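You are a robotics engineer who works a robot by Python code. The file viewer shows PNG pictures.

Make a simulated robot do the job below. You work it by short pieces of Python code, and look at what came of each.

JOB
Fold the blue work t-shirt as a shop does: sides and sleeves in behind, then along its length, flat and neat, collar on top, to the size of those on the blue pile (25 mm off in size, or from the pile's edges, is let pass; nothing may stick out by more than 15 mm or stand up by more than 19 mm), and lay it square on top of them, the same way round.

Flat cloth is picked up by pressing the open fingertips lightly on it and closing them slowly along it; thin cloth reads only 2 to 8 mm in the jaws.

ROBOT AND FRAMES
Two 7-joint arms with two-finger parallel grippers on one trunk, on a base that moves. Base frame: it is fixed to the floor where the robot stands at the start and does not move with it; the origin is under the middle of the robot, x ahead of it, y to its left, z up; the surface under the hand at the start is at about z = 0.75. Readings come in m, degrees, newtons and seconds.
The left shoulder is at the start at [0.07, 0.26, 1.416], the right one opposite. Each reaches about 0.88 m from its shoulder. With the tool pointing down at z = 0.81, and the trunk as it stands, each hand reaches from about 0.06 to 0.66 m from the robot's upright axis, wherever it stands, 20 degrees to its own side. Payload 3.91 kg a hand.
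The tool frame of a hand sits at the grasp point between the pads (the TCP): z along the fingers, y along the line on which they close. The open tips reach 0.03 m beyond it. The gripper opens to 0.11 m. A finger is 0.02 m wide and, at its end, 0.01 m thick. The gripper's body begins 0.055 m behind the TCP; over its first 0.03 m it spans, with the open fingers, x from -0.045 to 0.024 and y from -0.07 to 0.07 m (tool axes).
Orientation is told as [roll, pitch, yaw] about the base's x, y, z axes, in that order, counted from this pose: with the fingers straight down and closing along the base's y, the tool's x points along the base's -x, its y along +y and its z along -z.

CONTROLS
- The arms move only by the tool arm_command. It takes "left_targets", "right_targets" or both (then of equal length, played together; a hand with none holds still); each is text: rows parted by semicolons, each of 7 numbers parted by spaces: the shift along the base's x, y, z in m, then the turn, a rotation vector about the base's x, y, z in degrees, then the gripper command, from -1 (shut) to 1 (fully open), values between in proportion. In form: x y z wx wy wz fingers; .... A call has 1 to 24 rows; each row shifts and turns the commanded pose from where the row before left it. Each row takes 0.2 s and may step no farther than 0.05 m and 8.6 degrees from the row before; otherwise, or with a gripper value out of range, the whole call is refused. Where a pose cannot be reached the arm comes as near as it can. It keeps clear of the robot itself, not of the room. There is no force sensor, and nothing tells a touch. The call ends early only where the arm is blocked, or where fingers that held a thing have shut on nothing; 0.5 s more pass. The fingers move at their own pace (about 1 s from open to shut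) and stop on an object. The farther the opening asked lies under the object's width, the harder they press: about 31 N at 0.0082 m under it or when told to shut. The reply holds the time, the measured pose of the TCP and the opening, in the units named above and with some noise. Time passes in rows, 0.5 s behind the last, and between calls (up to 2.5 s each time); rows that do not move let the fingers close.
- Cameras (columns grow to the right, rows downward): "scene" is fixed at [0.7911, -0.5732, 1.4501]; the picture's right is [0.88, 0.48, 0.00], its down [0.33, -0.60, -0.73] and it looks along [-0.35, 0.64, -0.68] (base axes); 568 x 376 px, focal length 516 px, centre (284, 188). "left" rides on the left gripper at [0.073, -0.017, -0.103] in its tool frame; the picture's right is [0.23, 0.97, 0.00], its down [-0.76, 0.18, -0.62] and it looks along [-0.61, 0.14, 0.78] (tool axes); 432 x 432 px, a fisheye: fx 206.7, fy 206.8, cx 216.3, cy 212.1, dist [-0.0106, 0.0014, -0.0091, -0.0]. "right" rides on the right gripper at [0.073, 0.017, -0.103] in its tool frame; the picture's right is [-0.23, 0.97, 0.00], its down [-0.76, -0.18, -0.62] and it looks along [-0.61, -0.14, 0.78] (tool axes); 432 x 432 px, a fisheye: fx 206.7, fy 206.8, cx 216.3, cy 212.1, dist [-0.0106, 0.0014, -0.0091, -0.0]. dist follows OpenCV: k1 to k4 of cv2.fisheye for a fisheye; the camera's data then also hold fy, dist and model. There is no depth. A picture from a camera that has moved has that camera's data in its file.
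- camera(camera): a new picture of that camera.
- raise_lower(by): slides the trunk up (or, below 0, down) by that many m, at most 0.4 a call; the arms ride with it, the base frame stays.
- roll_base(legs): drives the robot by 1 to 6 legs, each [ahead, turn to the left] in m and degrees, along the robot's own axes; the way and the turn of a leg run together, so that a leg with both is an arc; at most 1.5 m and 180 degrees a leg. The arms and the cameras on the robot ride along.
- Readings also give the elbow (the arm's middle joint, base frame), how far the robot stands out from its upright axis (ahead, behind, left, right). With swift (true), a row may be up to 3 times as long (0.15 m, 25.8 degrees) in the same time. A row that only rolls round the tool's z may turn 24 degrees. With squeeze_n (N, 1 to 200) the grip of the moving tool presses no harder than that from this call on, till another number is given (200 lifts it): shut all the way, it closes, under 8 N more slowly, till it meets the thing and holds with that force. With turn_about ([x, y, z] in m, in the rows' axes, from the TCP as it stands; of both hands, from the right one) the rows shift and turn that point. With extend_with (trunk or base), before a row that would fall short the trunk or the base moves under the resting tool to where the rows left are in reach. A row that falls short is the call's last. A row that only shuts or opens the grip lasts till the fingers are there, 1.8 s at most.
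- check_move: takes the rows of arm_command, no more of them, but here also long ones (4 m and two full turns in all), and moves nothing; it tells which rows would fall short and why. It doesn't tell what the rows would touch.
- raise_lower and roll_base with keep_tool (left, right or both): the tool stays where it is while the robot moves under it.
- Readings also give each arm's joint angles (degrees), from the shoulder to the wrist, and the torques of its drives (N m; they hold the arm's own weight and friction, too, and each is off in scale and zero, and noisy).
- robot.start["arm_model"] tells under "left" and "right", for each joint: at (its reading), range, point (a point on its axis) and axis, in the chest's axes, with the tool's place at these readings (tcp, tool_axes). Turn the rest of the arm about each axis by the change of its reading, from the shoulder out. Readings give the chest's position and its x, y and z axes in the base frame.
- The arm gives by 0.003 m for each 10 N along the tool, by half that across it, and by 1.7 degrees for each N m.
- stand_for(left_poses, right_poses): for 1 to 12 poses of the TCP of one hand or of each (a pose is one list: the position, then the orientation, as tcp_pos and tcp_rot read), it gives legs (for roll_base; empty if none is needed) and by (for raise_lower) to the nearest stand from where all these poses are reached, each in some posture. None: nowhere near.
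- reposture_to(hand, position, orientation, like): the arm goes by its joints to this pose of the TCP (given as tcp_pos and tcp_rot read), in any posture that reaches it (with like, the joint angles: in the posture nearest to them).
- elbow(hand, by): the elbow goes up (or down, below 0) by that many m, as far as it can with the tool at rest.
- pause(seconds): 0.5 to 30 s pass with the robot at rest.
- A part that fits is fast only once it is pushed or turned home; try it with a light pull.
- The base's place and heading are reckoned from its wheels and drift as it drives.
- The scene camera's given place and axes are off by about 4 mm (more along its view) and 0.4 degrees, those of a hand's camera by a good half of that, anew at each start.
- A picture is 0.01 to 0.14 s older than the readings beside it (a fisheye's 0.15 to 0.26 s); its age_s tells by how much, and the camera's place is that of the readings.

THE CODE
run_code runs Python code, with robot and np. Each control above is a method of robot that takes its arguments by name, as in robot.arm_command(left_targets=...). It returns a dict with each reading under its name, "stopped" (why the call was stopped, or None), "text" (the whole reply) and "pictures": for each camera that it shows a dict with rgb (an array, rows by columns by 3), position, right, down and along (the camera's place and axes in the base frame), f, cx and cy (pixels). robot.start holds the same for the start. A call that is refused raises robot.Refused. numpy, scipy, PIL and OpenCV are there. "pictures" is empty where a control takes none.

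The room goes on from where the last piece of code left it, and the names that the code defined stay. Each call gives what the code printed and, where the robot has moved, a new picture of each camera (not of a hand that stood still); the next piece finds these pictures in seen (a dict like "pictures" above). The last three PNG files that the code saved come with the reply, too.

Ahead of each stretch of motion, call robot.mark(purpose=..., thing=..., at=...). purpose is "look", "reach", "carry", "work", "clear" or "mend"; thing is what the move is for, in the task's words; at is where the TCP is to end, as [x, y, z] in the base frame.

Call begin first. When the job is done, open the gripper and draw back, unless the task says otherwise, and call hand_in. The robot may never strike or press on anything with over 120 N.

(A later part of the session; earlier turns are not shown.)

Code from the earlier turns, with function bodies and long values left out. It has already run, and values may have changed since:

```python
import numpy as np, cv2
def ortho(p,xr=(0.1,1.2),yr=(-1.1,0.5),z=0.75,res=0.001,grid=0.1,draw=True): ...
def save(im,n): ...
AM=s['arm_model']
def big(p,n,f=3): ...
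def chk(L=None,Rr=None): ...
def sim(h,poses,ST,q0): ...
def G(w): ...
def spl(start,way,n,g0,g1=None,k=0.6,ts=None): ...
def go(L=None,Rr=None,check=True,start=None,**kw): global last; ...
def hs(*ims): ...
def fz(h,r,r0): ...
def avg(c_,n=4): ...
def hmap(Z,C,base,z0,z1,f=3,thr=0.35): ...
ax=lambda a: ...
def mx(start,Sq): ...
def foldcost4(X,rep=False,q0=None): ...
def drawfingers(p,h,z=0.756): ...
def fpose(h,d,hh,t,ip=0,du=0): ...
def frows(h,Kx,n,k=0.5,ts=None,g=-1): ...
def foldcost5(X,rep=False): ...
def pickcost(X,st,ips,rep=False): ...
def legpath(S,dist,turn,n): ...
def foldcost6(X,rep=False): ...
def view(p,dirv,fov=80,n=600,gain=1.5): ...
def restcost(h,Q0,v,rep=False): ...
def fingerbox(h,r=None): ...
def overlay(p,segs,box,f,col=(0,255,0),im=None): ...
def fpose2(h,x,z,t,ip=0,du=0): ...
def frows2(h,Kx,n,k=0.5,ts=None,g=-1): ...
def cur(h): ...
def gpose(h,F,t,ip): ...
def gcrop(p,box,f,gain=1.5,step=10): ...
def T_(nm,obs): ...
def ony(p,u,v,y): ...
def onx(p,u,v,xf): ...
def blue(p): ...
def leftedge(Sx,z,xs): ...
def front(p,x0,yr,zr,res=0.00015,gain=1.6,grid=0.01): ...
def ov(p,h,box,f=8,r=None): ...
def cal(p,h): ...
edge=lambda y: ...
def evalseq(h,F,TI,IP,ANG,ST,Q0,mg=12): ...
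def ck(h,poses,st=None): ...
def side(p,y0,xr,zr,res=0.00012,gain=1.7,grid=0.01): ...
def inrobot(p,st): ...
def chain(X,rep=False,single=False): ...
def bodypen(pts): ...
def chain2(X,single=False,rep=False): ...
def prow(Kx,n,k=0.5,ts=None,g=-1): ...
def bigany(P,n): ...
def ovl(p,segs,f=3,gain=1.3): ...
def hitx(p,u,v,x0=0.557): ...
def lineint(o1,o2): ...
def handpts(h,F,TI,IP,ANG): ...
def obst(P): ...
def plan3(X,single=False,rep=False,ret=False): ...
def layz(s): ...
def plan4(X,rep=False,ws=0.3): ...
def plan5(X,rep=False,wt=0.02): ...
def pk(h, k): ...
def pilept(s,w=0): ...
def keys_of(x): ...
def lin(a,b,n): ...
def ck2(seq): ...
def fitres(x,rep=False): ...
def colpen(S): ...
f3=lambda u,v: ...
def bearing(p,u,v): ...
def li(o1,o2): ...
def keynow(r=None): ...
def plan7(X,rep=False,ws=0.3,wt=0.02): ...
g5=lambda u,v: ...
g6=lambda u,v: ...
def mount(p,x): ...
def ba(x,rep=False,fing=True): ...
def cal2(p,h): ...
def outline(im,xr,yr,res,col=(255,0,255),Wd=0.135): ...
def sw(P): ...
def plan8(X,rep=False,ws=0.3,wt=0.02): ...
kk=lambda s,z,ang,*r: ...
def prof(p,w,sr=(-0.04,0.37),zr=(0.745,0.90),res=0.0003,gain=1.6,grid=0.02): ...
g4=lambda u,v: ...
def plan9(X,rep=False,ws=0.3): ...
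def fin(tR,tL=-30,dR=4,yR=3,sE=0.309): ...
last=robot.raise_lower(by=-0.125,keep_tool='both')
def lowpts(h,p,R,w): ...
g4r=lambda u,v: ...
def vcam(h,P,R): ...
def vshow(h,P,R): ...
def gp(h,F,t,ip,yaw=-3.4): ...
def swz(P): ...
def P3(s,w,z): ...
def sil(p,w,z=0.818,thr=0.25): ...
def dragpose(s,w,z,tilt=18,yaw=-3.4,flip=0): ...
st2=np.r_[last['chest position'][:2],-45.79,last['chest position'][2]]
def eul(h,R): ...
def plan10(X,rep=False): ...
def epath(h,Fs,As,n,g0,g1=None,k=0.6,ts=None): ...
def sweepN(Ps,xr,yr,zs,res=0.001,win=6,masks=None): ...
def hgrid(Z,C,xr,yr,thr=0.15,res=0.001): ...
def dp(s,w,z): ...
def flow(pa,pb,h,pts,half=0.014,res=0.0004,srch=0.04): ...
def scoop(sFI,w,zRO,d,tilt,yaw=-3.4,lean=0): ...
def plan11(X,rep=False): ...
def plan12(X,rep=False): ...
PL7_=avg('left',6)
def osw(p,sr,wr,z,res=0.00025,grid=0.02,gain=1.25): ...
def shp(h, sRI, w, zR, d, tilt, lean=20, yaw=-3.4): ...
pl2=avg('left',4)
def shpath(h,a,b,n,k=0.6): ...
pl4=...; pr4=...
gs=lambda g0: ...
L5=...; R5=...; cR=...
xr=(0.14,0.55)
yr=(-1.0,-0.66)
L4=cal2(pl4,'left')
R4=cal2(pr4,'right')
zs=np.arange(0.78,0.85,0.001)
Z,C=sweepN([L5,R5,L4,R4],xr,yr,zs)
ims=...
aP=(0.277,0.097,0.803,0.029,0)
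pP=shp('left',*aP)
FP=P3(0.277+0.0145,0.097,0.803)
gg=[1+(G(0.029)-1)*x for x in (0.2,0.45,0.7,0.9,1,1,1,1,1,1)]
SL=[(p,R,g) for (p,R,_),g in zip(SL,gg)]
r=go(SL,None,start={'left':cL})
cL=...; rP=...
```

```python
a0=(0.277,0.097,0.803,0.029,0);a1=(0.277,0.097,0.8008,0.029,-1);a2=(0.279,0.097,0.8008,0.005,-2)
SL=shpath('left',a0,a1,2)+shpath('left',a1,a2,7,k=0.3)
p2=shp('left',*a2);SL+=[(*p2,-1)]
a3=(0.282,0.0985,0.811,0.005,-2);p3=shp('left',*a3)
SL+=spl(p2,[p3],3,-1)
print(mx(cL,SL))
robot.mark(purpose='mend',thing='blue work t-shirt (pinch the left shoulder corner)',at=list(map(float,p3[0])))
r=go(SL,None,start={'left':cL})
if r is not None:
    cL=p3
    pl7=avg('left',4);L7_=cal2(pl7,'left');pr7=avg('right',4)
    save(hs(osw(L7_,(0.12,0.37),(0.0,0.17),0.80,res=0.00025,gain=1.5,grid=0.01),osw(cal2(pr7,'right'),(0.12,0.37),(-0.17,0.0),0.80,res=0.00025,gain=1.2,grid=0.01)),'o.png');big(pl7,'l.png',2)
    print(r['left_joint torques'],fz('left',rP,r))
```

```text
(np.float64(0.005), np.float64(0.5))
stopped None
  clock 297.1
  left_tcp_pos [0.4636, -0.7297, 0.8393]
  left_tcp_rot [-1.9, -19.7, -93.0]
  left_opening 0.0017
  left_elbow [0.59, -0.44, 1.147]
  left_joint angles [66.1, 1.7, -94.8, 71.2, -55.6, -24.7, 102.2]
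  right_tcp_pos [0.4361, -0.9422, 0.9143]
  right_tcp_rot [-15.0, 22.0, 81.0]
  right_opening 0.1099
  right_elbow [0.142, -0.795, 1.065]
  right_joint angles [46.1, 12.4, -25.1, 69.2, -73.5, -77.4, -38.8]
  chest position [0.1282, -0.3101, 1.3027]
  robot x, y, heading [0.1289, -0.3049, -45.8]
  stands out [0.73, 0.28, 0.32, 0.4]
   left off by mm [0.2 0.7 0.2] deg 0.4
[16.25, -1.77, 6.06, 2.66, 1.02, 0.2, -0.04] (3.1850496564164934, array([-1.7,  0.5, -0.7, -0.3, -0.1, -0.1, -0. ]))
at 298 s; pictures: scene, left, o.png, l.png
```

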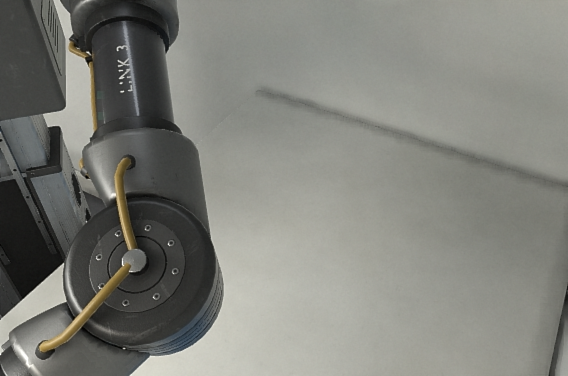

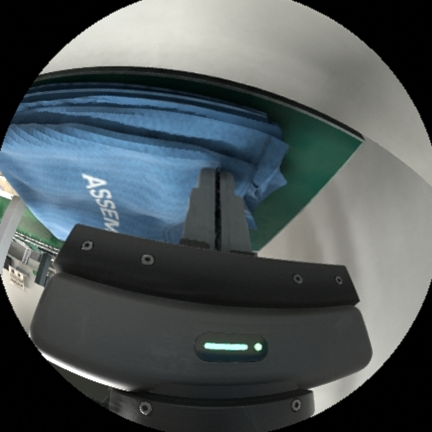

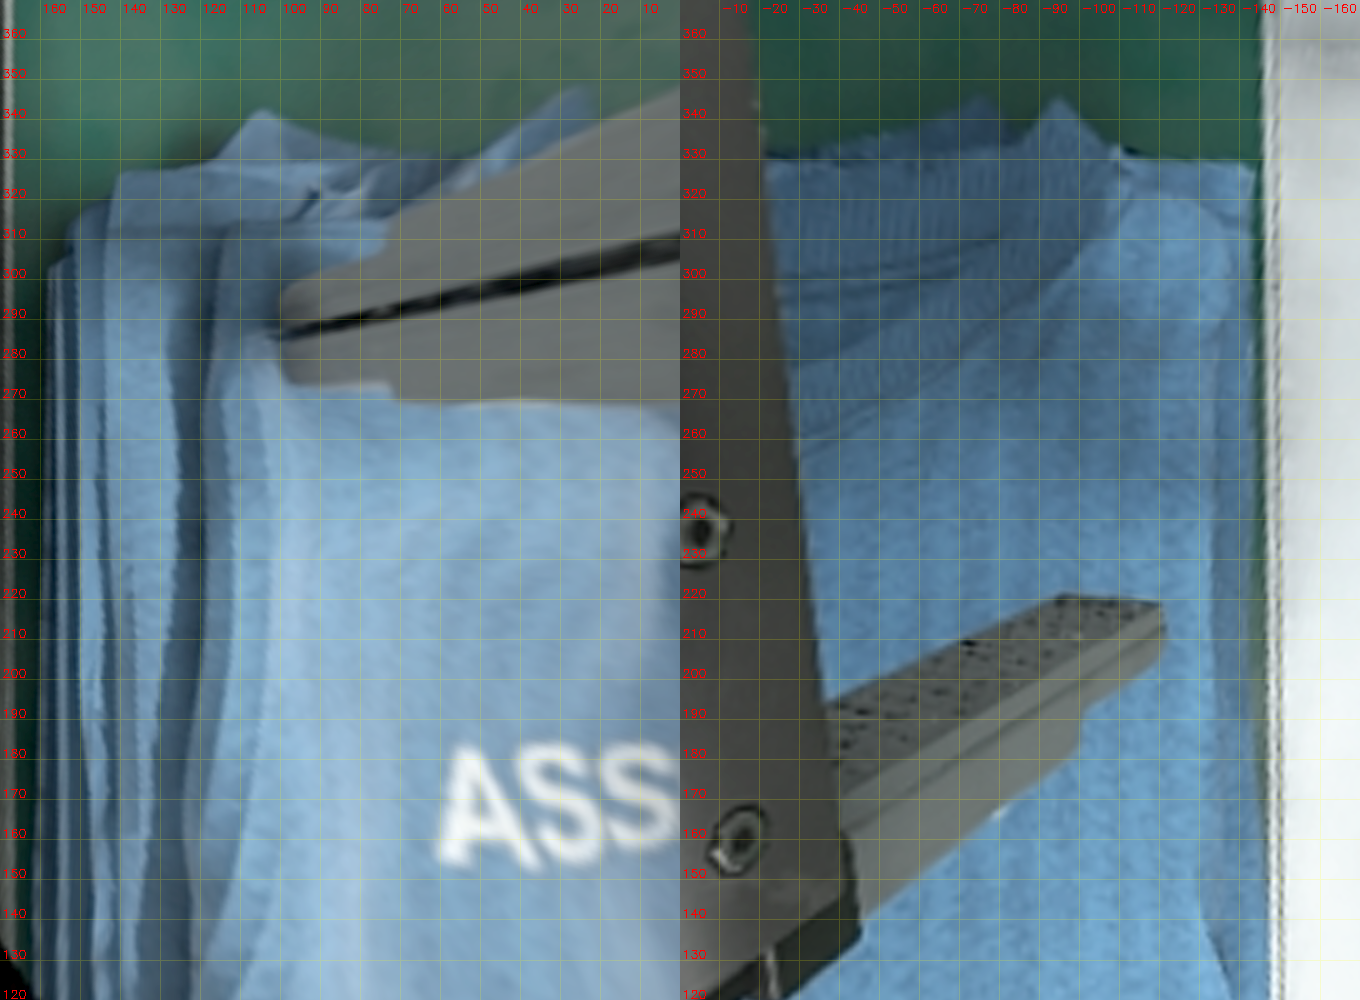

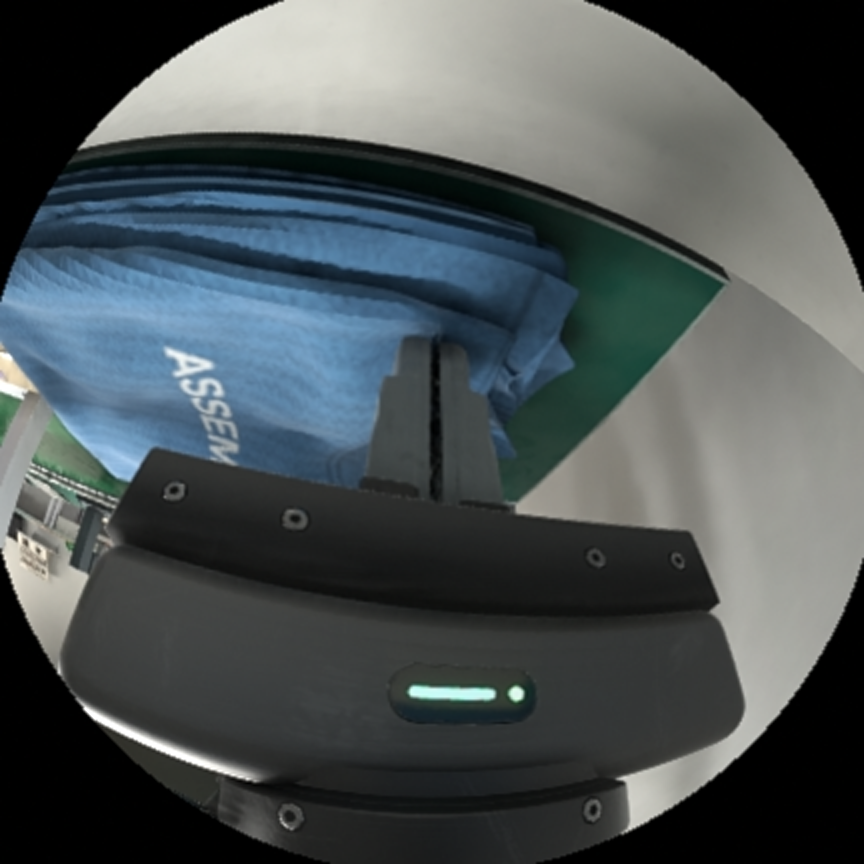

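```python
a4=(0.285,0.1115,0.811,0.005,-2);p4=shp('left',*a4)
SL=spl(cL,[p4],5,-1)
robot.mark(purpose='mend',thing='blue work t-shirt (draw the left shoulder out over the lower half)',at=list(map(float,p4[0])))
r=go(SL,None,start={'left':cL})
if r is not None:
    cL=p4
    pl8=avg('left',4);L8_=cal2(pl8,'left');pr8=avg('right',4)
    save(hs(osw(L8_,(0.10,0.37),(0.0,0.17),0.80,res=0.00025,gain=1.5,grid=0.01),osw(cal2(pr8,'right'),(0.10,0.37),(-0.17,0.0),0.80,res=0.00025,gain=1.2,grid=0.01)),'o.png');big(pl8,'l.png',2)
    print(flow(pl7,pl8,'left',{'A':(0.175,0.065,0.812),'corner':(0.312,0.11,0.803),'hemcorner':(0.325,0.135,0.794),'top':(0.24,0.08,0.812)}))
    print(flow(pr7,pr8,'right',{'collar':(0.335,-0.097,0.80),'sh':(0.31,-0.125,0.805),'top':(0.25,-0.11,0.817),'top2':(0.12,-0.11,0.812)},half=0.012,srch=0.02))
```

```text
stopped None
  clock 299.0
  left_tcp_pos [0.4676, -0.7174, 0.8387]
  left_tcp_rot [-2.0, -19.8, -92.9]
  left_opening 0.0017
  left_elbow [0.6, -0.43, 1.144]
  left_joint angles [65.7, 3.8, -94.6, 74.4, -55.8, -25.8, 103.0]
  right_tcp_pos [0.4362, -0.9421, 0.9143]
  right_tcp_rot [-15.0, 22.0, 81.0]
  right_opening 0.1099
  right_elbow [0.142, -0.795, 1.065]
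  right_joint angles [46.1, 12.4, -25.1, 69.2, -73.5, -77.4, -38.8]
  chest position [0.1283, -0.3099, 1.3027]
  robot x, y, heading [0.1289, -0.3049, -45.8]
  stands out [0.73, 0.28, 0.33, 0.4]
   left off by mm [ 0.4  0.2 -0.4] deg 0.3
{'A': (np.float64(-2.6), np.float64(3.9), 0.87), 'corner': (np.float64(0.6), np.float64(9.7), 0.85), 'hemcorner': (np.float64(-0.9), np.float64(1.9), 0.93), 'top': (np.float64(9.8), np.float64(9.8), 0.61)}
{'collar': (np.float64(2.7), np.float64(8.6), 0.91), 'sh': (np.float64(10.5), np.float64(12.2), 0.77), 'top': (np.float64(0.9), np.float64(5.7), 0.94), 'top2': (np.float64(-0.9), np.float64(1.5), 0.63)}
at 300 s; pictures: scene, left, o.png, l.png
```

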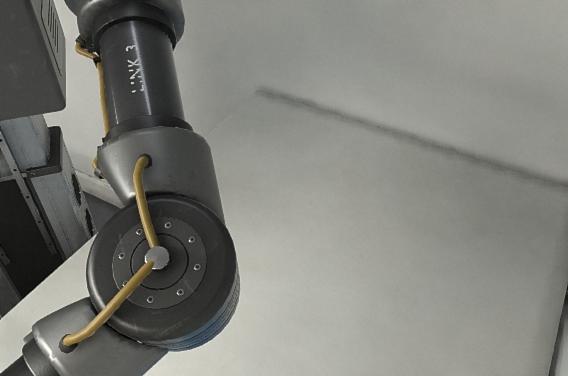

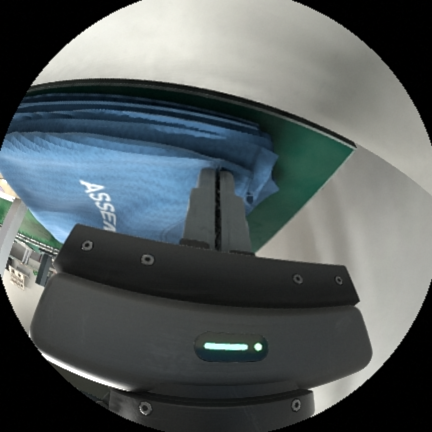

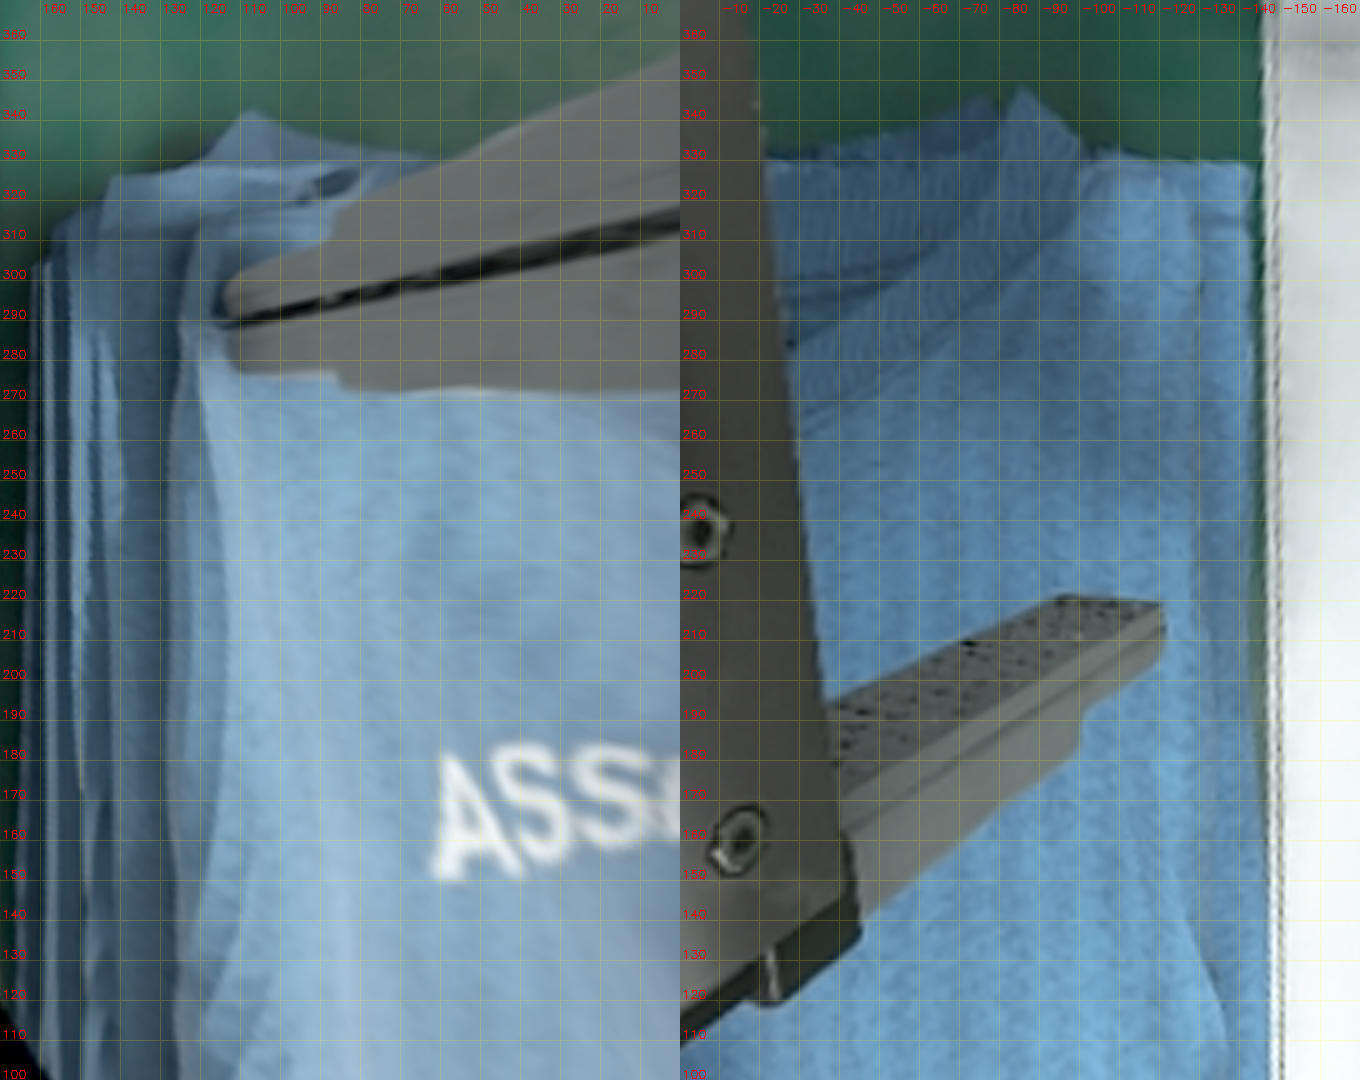

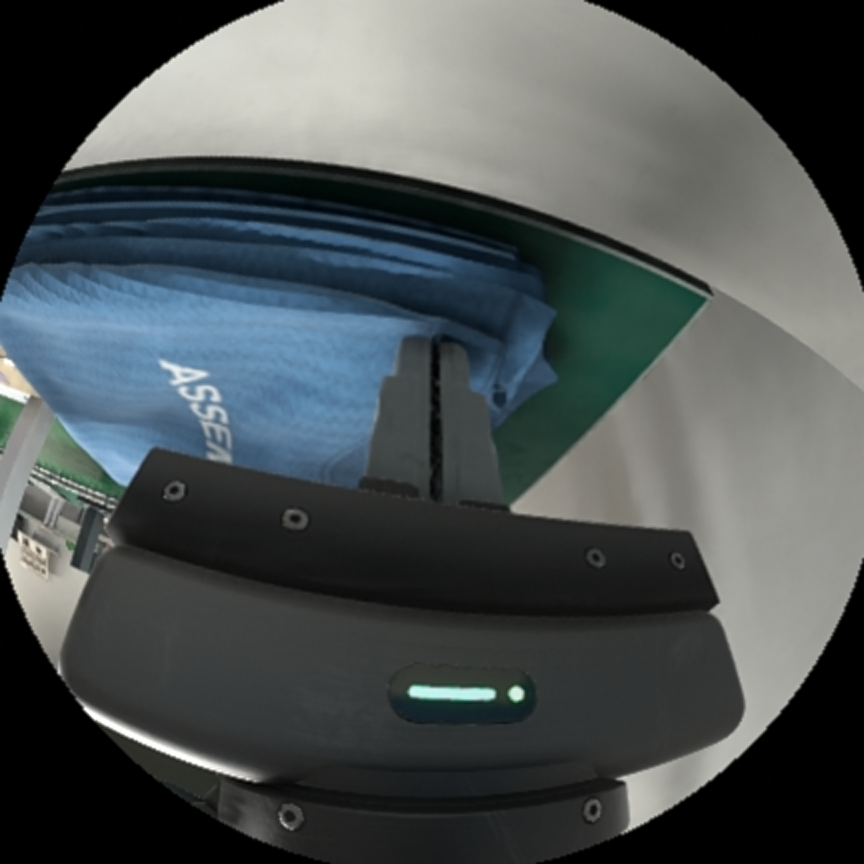

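```python
a5=(0.295,0.1125,0.809,0.005,-2);p5=shp('left',*a5)
SL=spl(cL,[p5],4,-1)
robot.mark(purpose='mend',thing='blue work t-shirt (draw the left shoulder level with the hem)',at=list(map(float,p5[0])))
r=go(SL,None,start={'left':cL})
if r is not None:
    cL=p5
    pl9=avg('left',4);L9_=cal2(pl9,'left');pr9=avg('right',6)
    save(hs(osw(L9_,(0.10,0.37),(0.0,0.17),0.80,res=0.00025,gain=1.5,grid=0.01),osw(cal2(pr9,'right'),(0.10,0.37),(-0.17,0.0),0.80,res=0.00025,gain=1.2,grid=0.01)),'o.png');big(pl9,'l.png',2)
    print(flow(pl8,pl9,'left',{'A':(0.175,0.065,0.812),'corner':(0.312,0.118,0.803),'hemcorner':(0.325,0.135,0.794)},srch=0.02))
    print(flow(pr8,pr9,'right',{'collar':(0.338,-0.088,0.80),'sh':(0.315,-0.12,0.805),'top':(0.25,-0.11,0.817),'top2':(0.12,-0.11,0.812)},half=0.012,srch=0.01))
```

```text
stopped None
  clock 300.7
  left_tcp_pos [0.4771, -0.7168, 0.8369]
  left_tcp_rot [-2.0, -19.8, -93.0]
  left_opening 0.0017
  left_elbow [0.604, -0.428, 1.148]
  left_joint angles [66.4, 4.5, -95.8, 73.9, -54.7, -24.3, 102.4]
  right_tcp_pos [0.4361, -0.9421, 0.9143]
  right_tcp_rot [-15.0, 22.1, 81.0]
  right_opening 0.1099
  right_elbow [0.142, -0.795, 1.065]
  right_joint angles [46.1, 12.3, -25.0, 69.2, -73.7, -77.5, -38.7]
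  chest position [0.1282, -0.3099, 1.3024]
  robot x, y, heading [0.1289, -0.3049, -45.8]
  stands out [0.73, 0.28, 0.33, 0.4]
   left off by mm [-0.1  0.4 -0.2] deg 0.4
{'A': (np.float64(6.2), np.float64(4.0), 0.95), 'corner': (np.float64(1.8), np.float64(3.3), 0.63), 'hemcorner': (np.float64(-0.1), np.float64(1.2), 0.9)}
{'collar': (np.float64(-0.0), np.float64(0.8), 0.98), 'sh': (np.float64(0.3), np.float64(1.2), 0.93), 'top': (np.float64(0.3), np.float64(2.4), 0.99), 'top2': (np.float64(-10.1), np.float64(2.2), 0.58)}
at 301 s; pictures: scene, left, o.png, l.png
```

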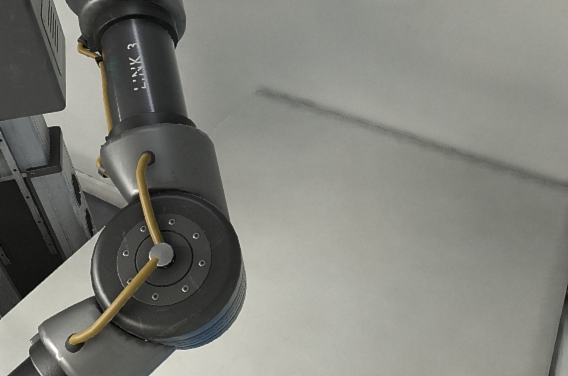

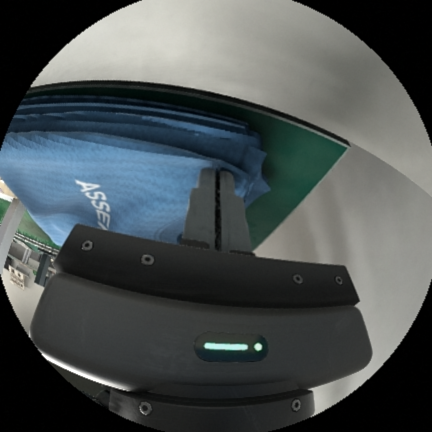

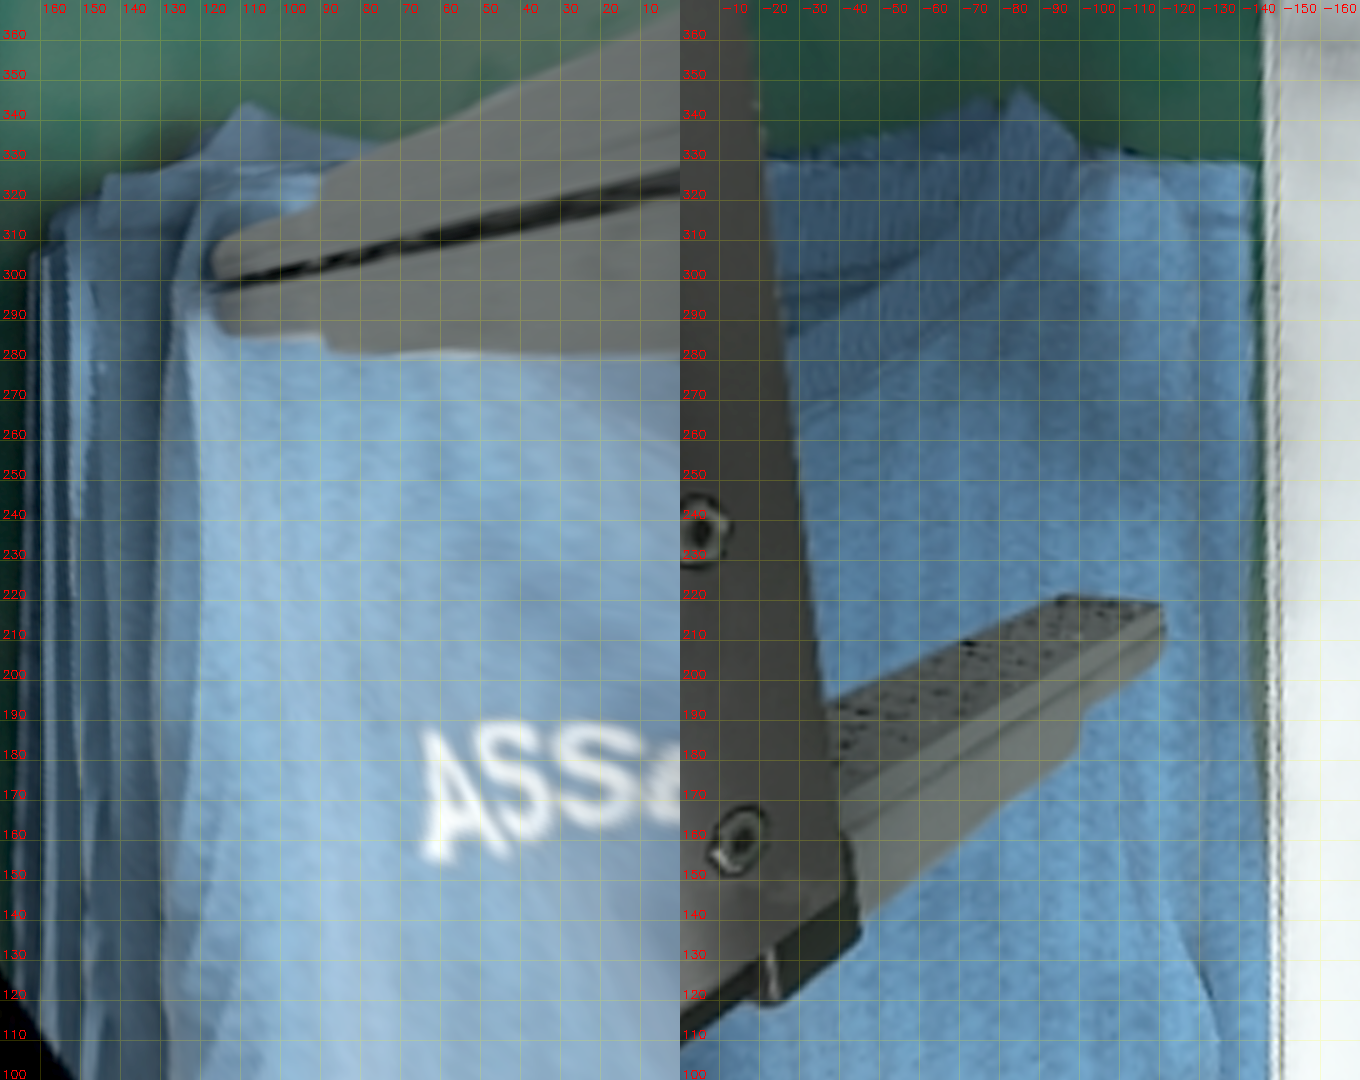

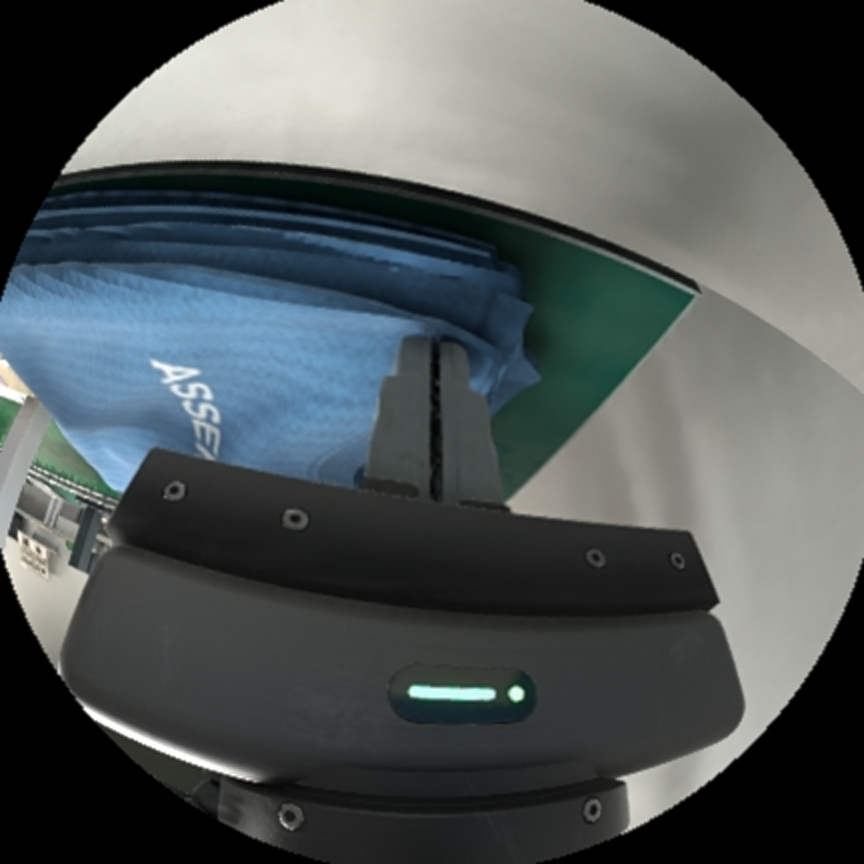

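```python
b0=(0.165,-0.100,0.8095,0.108,-1.6);b1=(0.165,-0.113,0.8095,0.108,-1.6)
q0=shp('right',*b0);q1=shp('right',*b1)
F0=q0[0]+0.03*q0[1].apply([0,0,-1])
SR=epath('right',[P3(0.278,-0.116,0.888),F0+[0.004,-0.001,0.03],F0],[(14,23,-3.4),(1,20,-3.4),(-1.6,20,-3.4)],9,1,G(0.108),ts=[0,1.5,2.5])
o=sim('right',[s[:2] for s in SR]+[q1],st2,np.array(last['right_joint angles']))
print(mx(cR,SR));print(chk(None,[s[:2] for s in SR]+[q1])['text'])
print(np.array([swz(p) for p in lowpts('right',*q1,0.108)]).round(3))
```

```text
r [ 0.43 -0.94  0.91] -45 [ 46  12 -23  68 -77 -79 -38] err 0 margin 7 el [ 0.14 -0.79  1.06] rel [ 0.36 -0.32 -0.24]
r [ 0.42 -0.94  0.9 ] -45 [ 45  10 -21  67 -82 -82 -36] err 0 margin 2 el [ 0.15 -0.79  1.06] rel [ 0.36 -0.32 -0.24]
r [ 0.41 -0.93  0.89] -45 [ 43   8 -13  66 -83 -89 -41] err 0 margin 1 el [ 0.15 -0.77  1.05] rel [ 0.35 -0.3  -0.26]
r [ 0.4  -0.93  0.88] -45 [ 41   6 -10  65 -83 -93 -44] err 0 margin 1 el [ 0.15 -0.76  1.04] rel [ 0.34 -0.3  -0.26]
r [ 0.39 -0.93  0.87] -45 [ 41   7 -12  63 -82 -92 -44] err 0 margin 2 el [ 0.15 -0.76  1.04] rel [ 0.34 -0.3  -0.26]
r [ 0.39 -0.93  0.86] -45 [ 41   8 -16  62 -78 -90 -45] err 0 margin 6 el [ 0.15 -0.77  1.04] rel [ 0.34 -0.3  -0.26]
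r [ 0.39 -0.92  0.85] -45 [ 42   9 -20  61 -75 -88 -46] err 0 margin 9 el [ 0.15 -0.77  1.04] rel [ 0.34 -0.31 -0.26]
r [ 0.39 -0.92  0.84] -45 [ 42  10 -22  60 -73 -86 -47] err 0 margin 11 el [ 0.14 -0.77  1.04] rel [ 0.34 -0.31 -0.26]
r [ 0.39 -0.92  0.84] -45 [ 42  10 -24  60 -71 -85 -47] err 0 margin 13 el [ 0.14 -0.77  1.04] rel [ 0.34 -0.31 -0.26]
r [ 0.39 -0.94  0.84] -45 [ 43  11 -26  58 -69 -82 -49] err 0 margin 15 el [ 0.14 -0.78  1.05] rel [ 0.35 -0.32 -0.25]
(np.float64(0.016), np.float64(3.2))
every row is in reach
[[ 0.165 -0.122  0.813]
 [ 0.155 -0.122  0.813]
 [ 0.273 -0.122  0.81 ]
 [ 0.283 -0.122  0.81 ]
 [ 0.165 -0.104  0.806]
 [ 0.155 -0.104  0.806]
 [ 0.273 -0.104  0.803]
 [ 0.283 -0.104  0.803]
 [ 0.151 -0.042  0.874]
 [ 0.291 -0.042  0.871]
 [ 0.152 -0.106  0.898]
 [ 0.291 -0.106  0.894]]
at 301 s; pictures: scene
```

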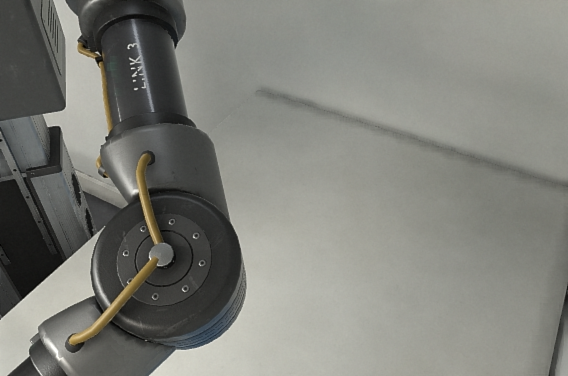

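```python
SR=epath('right',[P3(0.278,-0.116,0.888),F0+[0.020,-0.005,0.032],F0],[(14,23,-3.4),(8,22,-3.4),(-1.6,20,-3.4)],9,1,G(0.108),ts=[0,1.4,2.5])
o=sim('right',[s[:2] for s in SR],st2,np.array(last['right_joint angles']))
lo,hi=np.array(AM['right']['range']).T
mg=min(min((q-lo).min(),(hi-q).min()) for q,_,_,_ in o);print(mg,[round(lowpts('right',p,R,0.109)[:,2].min(),3) for p,R,g in SR])
if mg>5:
    robot.mark(purpose='mend',thing='blue work t-shirt (smooth the top ply out to its right edge)',at=list(map(float,q0[0])))
    r=go(None,SR,start={'right':cR})
    if r is not None:
        cR=SR[-1][:2];rQ=r
        pr10=avg('right',4)
        save(osw(cal2(pr10,'right'),(0.05,0.37),(-0.17,0.0),0.805,res=0.0003,gain=1.2,grid=0.01),'o.png');big(pr10,'r.png',2)
        print(r['right_joint torques'])
```

```text
r [ 0.43 -0.94  0.91] -45 [ 45  13 -25  70 -73 -78 -38] err 0 margin 11 el [ 0.14 -0.79  1.06] rel [ 0.35 -0.33 -0.24]
r [ 0.42 -0.94  0.9 ] -45 [ 44  13 -26  71 -73 -78 -38] err 0 margin 11 el [ 0.13 -0.79  1.06] rel [ 0.35 -0.33 -0.25]
r [ 0.42 -0.93  0.89] -45 [ 43  13 -26  71 -74 -78 -38] err 0 margin 10 el [ 0.13 -0.79  1.05] rel [ 0.34 -0.33 -0.25]
r [ 0.41 -0.93  0.88] -45 [ 42  13 -26  70 -74 -79 -38] err 0 margin 10 el [ 0.13 -0.79  1.05] rel [ 0.34 -0.33 -0.26]
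r [ 0.4  -0.93  0.87] -45 [ 42  13 -27  69 -75 -79 -38] err 0 margin 9 el [ 0.13 -0.79  1.05] rel [ 0.34 -0.33 -0.26]
r [ 0.39 -0.93  0.86] -45 [ 42  13 -27  66 -75 -80 -39] err 0 margin 9 el [ 0.13 -0.78  1.05] rel [ 0.34 -0.33 -0.26]
r [ 0.39 -0.93  0.85] -45 [ 43  12 -27  63 -75 -81 -39] err 0 margin 9 el [ 0.13 -0.78  1.05] rel [ 0.34 -0.33 -0.25]
r [ 0.39 -0.92  0.84] -45 [ 44  12 -28  60 -75 -81 -40] err 0 margin 9 el [ 0.14 -0.78  1.05] rel [ 0.35 -0.32 -0.25]
r [ 0.39 -0.92  0.84] -45 [ 44  11 -28  58 -75 -82 -41] err 0 margin 9 el [ 0.14 -0.78  1.05] rel [ 0.35 -0.32 -0.25]
8.650999454051458 [np.float64(0.863), np.float64(0.855), np.float64(0.846), np.float64(0.836), np.float64(0.827), np.float64(0.819), np.float64(0.813), np.float64(0.809), np.float64(0.803)]
stopped None
  clock 303.2
  left_tcp_pos [0.4771, -0.7168, 0.8369]
  left_tcp_rot [-2.0, -19.8, -93.0]
  left_opening 0.0017
  left_elbow [0.604, -0.428, 1.148]
  left_joint angles [66.4, 4.4, -95.8, 73.9, -54.7, -24.3, 102.4]
  right_tcp_pos [0.3854, -0.9242, 0.8355]
  right_tcp_rot [2.0, 19.8, 87.4]
  right_opening 0.1069
  right_elbow [0.141, -0.77, 1.04]
  right_joint angles [41.3, 9.6, -22.6, 60.1, -69.8, -86.2, -49.6]
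  chest position [0.1281, -0.3099, 1.3027]
  robot x, y, heading [0.1289, -0.3049, -45.8]
  stands out [0.68, 0.28, 0.33, 0.38]
   right off by mm [-0.7  0.4 -0.8] deg 0.4
[29.89, 0.06, 1.55, 6.76, 0.39, -0.35, 0.28]
at 303 s; pictures: scene, right, o.png, r.png
```

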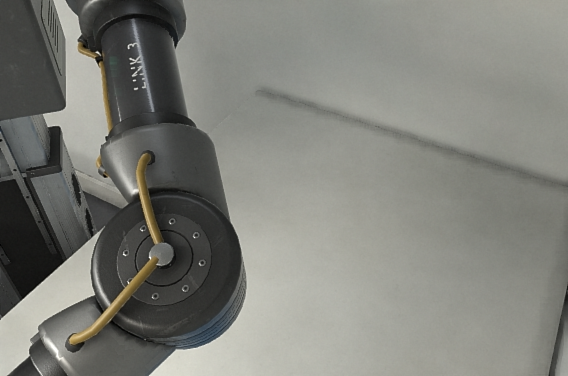

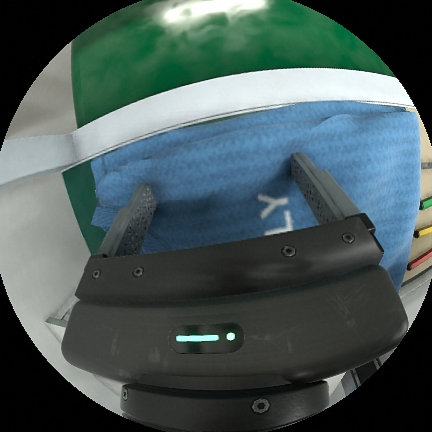

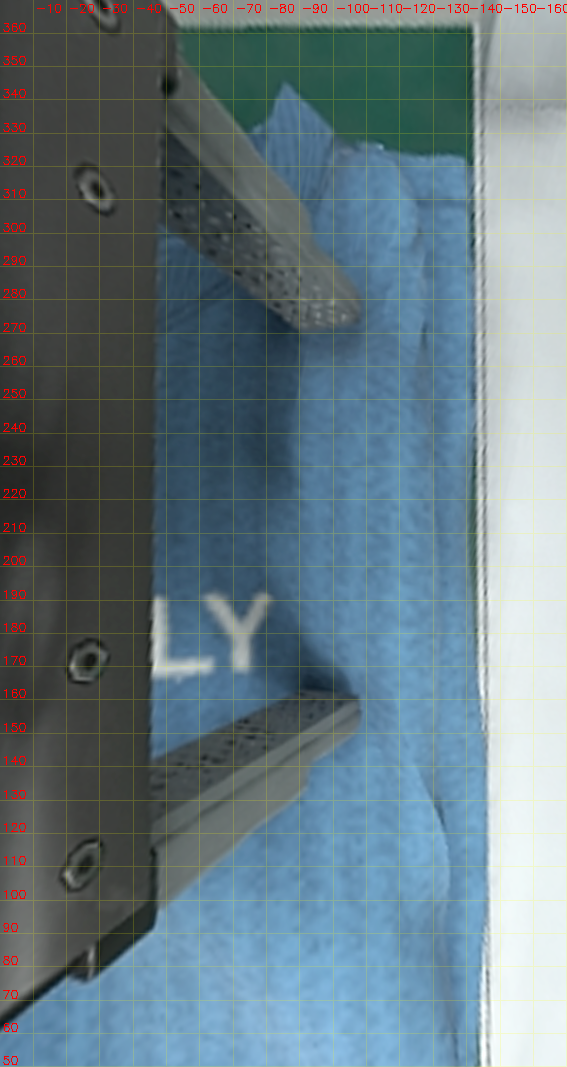

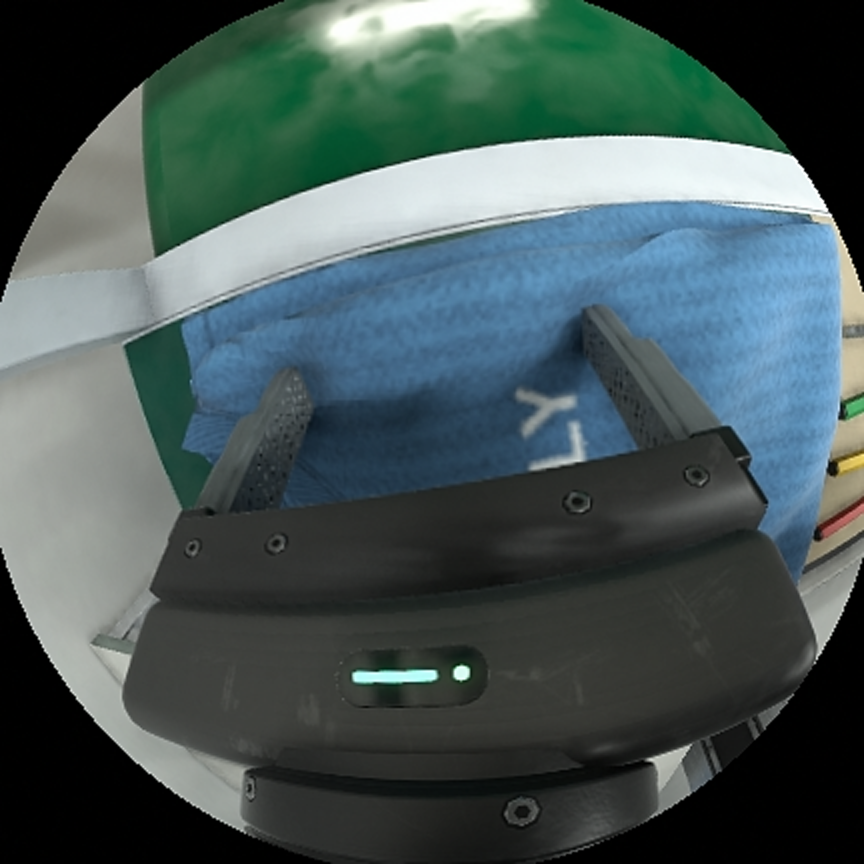

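```python
b0b=(0.165,-0.1005,0.8075,0.108,-1.6);b1=(0.1655,-0.1145,0.8072,0.108,-1.6)
SR=shpath('right',b0,b0b,1)+shpath('right',b0b,b1,6)
robot.mark(purpose='mend',thing='blue work t-shirt (smooth the top ply out to its right edge)',at=list(map(float,SR[-1][0])))
r=go(None,SR,start={'right':cR})
if r is not None:
    cR=SR[-1][:2]
    pr11=avg('right',4);pl11=avg('left',4)
    save(hs(osw(cal2(pl11,'left'),(0.0,0.37),(0.0,0.17),0.80,res=0.0003,gain=1.5,grid=0.01),osw(cal2(pr11,'right'),(0.0,0.37),(-0.17,0.0),0.805,res=0.0003,gain=1.2,grid=0.01)),'o.png');big(pr11,'r.png',2)
    print(fz('right',r,rQ))
    print(flow(pr10,pr11,'right',{'Y':(0.18,-0.07,0.812),'collar':(0.337,-0.088,0.805),'hemc':(0.32,-0.136,0.793)},half=0.012,srch=0.02))
    print(flow(pl9,pl11,'left',{'A':(0.175,0.06,0.812)},srch=0.02))
```

```text
stopped None
  clock 304.8
  left_tcp_pos [0.477, -0.7167, 0.8369]
  left_tcp_rot [-2.0, -19.8, -93.0]
  left_opening 0.0017
  left_elbow [0.604, -0.428, 1.148]
  left_joint angles [66.3, 4.4, -95.8, 73.9, -54.7, -24.3, 102.4]
  right_tcp_pos [0.3853, -0.9383, 0.8338]
  right_tcp_rot [1.9, 19.8, 87.3]
  right_opening 0.1069
  right_elbow [0.139, -0.781, 1.049]
  right_joint angles [43.0, 11.2, -25.6, 57.6, -66.4, -82.6, -51.7]
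  chest position [0.1281, -0.3098, 1.3027]
  robot x, y, heading [0.1289, -0.3049, -45.8]
  stands out [0.69, 0.28, 0.33, 0.39]
   right off by mm [-0.4  0.8 -0.2] deg 0.3
(-1.6974819535472618, array([ 1.7,  1. , -0.3, -0.9,  0.2,  0.2, -0. ]))
{'Y': (np.float64(-0.1), np.float64(-5.2), 0.75), 'collar': (np.float64(0.5), np.float64(-1.2), 0.85), 'hemc': (np.float64(0.6), np.float64(-3.2), 0.85)}
{'A': (np.float64(0.0), np.float64(-0.4), 0.99)}
at 305 s; pictures: scene, right, o.png, r.png
```

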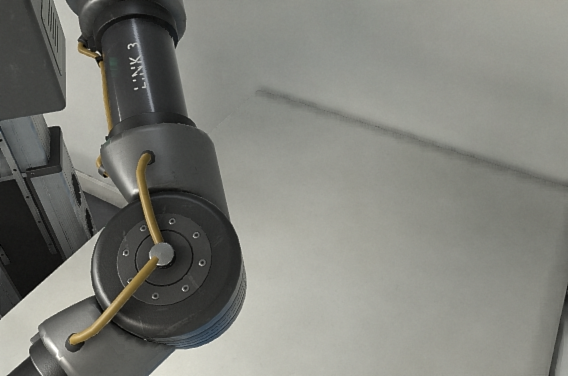

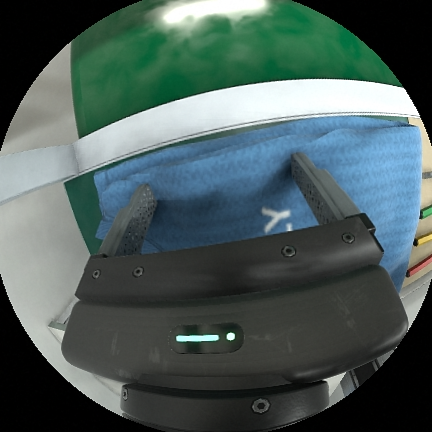

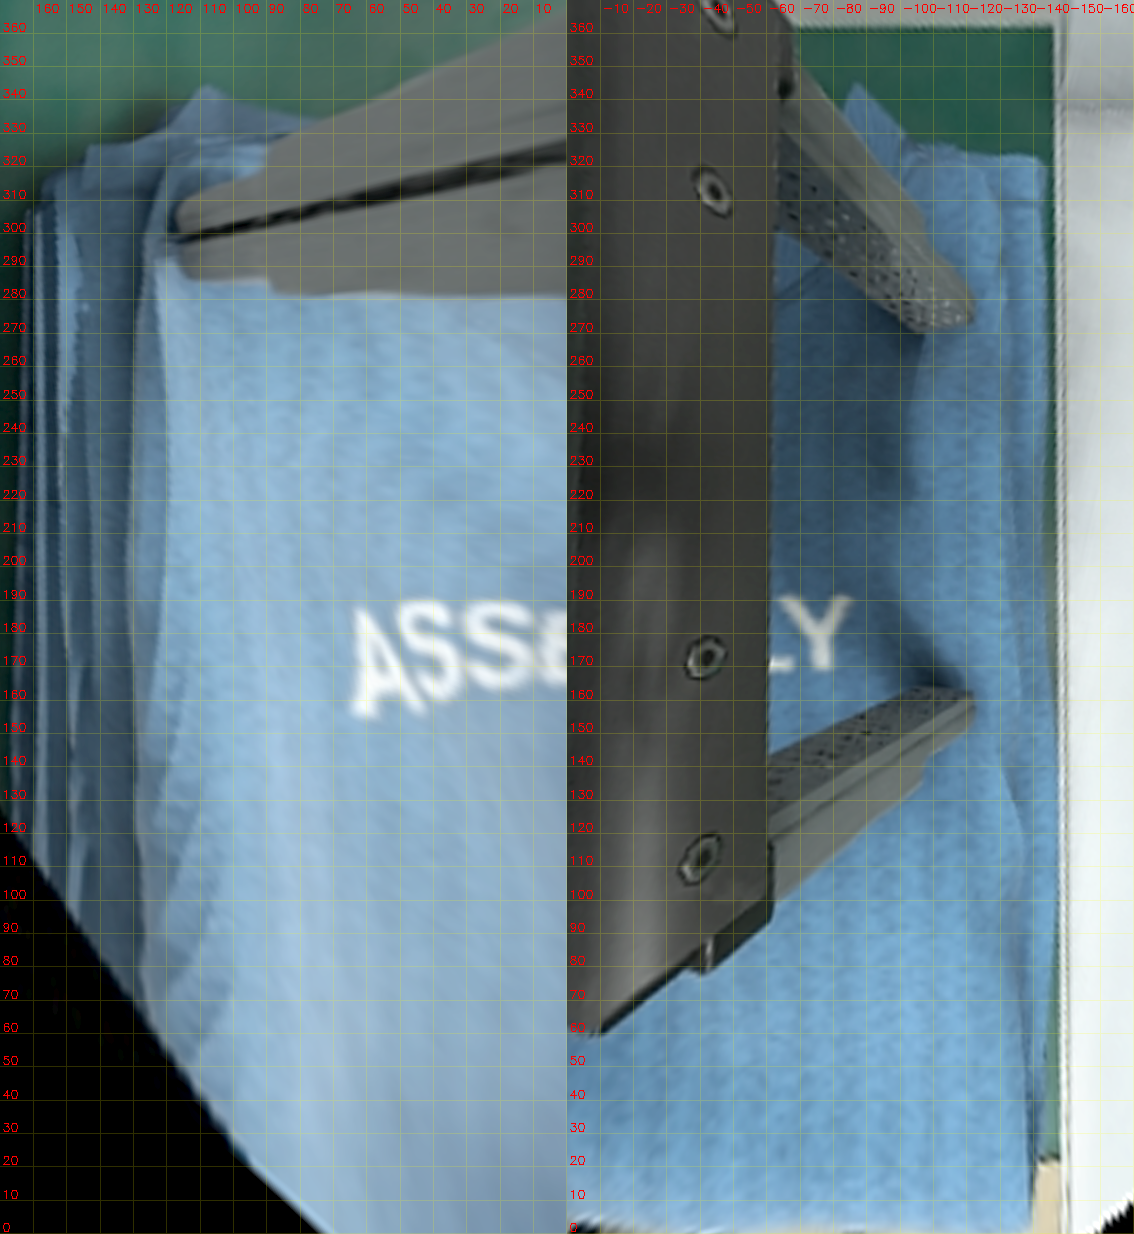

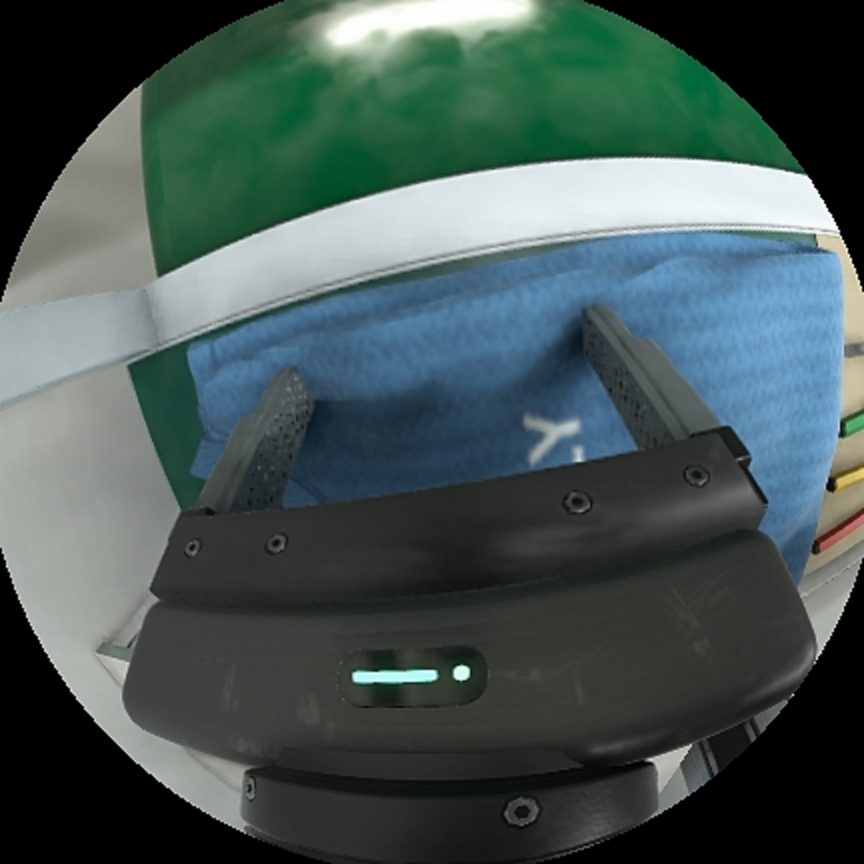

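```python
b2=(0.1655,-0.1155,0.8040,0.108,-1.6);b3=(0.166,-0.1235,0.8035,0.108,-1.6)
SR=shpath('right',b1,b2,2)+shpath('right',b2,b3,4)
robot.mark(purpose='mend',thing='blue work t-shirt (smooth the top ply out to its right edge)',at=list(map(float,SR[-1][0])))
r0=last
r=go(None,SR,start={'right':cR})
if r is not None:
    cR=SR[-1][:2]
    pr12=avg('right',4);pl12=avg('left',4)
    save(hs(osw(cal2(pl12,'left'),(0.0,0.37),(0.0,0.17),0.80,res=0.0003,gain=1.5,grid=0.01),osw(cal2(pr12,'right'),(0.0,0.37),(-0.17,0.0),0.805,res=0.0003,gain=1.2,grid=0.01)),'o.png');big(pr12,'r.png',2)
    print(fz('right',r,r0))
    print(flow(pr11,pr12,'right',{'Y':(0.18,-0.078,0.812),'collar':(0.337,-0.088,0.805),'hemc':(0.32,-0.136,0.793)},half=0.012,srch=0.02))
    print(flow(pl11,pl12,'left',{'A':(0.175,0.06,0.812)},srch=0.02))
```

```text
stopped None
  clock 306.6
  left_tcp_pos [0.477, -0.7164, 0.8371]
  left_tcp_rot [-2.0, -19.8, -93.0]
  left_opening 0.0017
  left_elbow [0.604, -0.428, 1.148]
  left_joint angles [66.3, 4.4, -95.8, 73.8, -54.6, -24.3, 102.4]
  right_tcp_pos [0.385, -0.947, 0.8301]
  right_tcp_rot [1.8, 19.7, 87.3]
  right_opening 0.1069
  right_elbow [0.138, -0.787, 1.054]
  right_joint angles [44.1, 12.2, -28.1, 55.8, -63.5, -79.7, -53.5]
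  chest position [0.128, -0.3093, 1.3027]
  robot x, y, heading [0.1289, -0.3049, -45.8]
  stands out [0.7, 0.28, 0.33, 0.4]
   right off by mm [-0.7  1.1 -0.2] deg 0.3
(2.0254569743697517, array([-1.2,  1.3,  0.2, -0.7,  0. , -0.3,  0. ]))
{'Y': (np.float64(-0.1), np.float64(-5.6), 0.7), 'collar': (np.float64(0.5), np.float64(-2.0), 0.74), 'hemc': (np.float64(-0.3), np.float64(-1.6), 0.92)}
{'A': (np.float64(0.5), np.float64(-1.6), 0.89)}
at 307 s; pictures: scene, right, o.png, r.png
```

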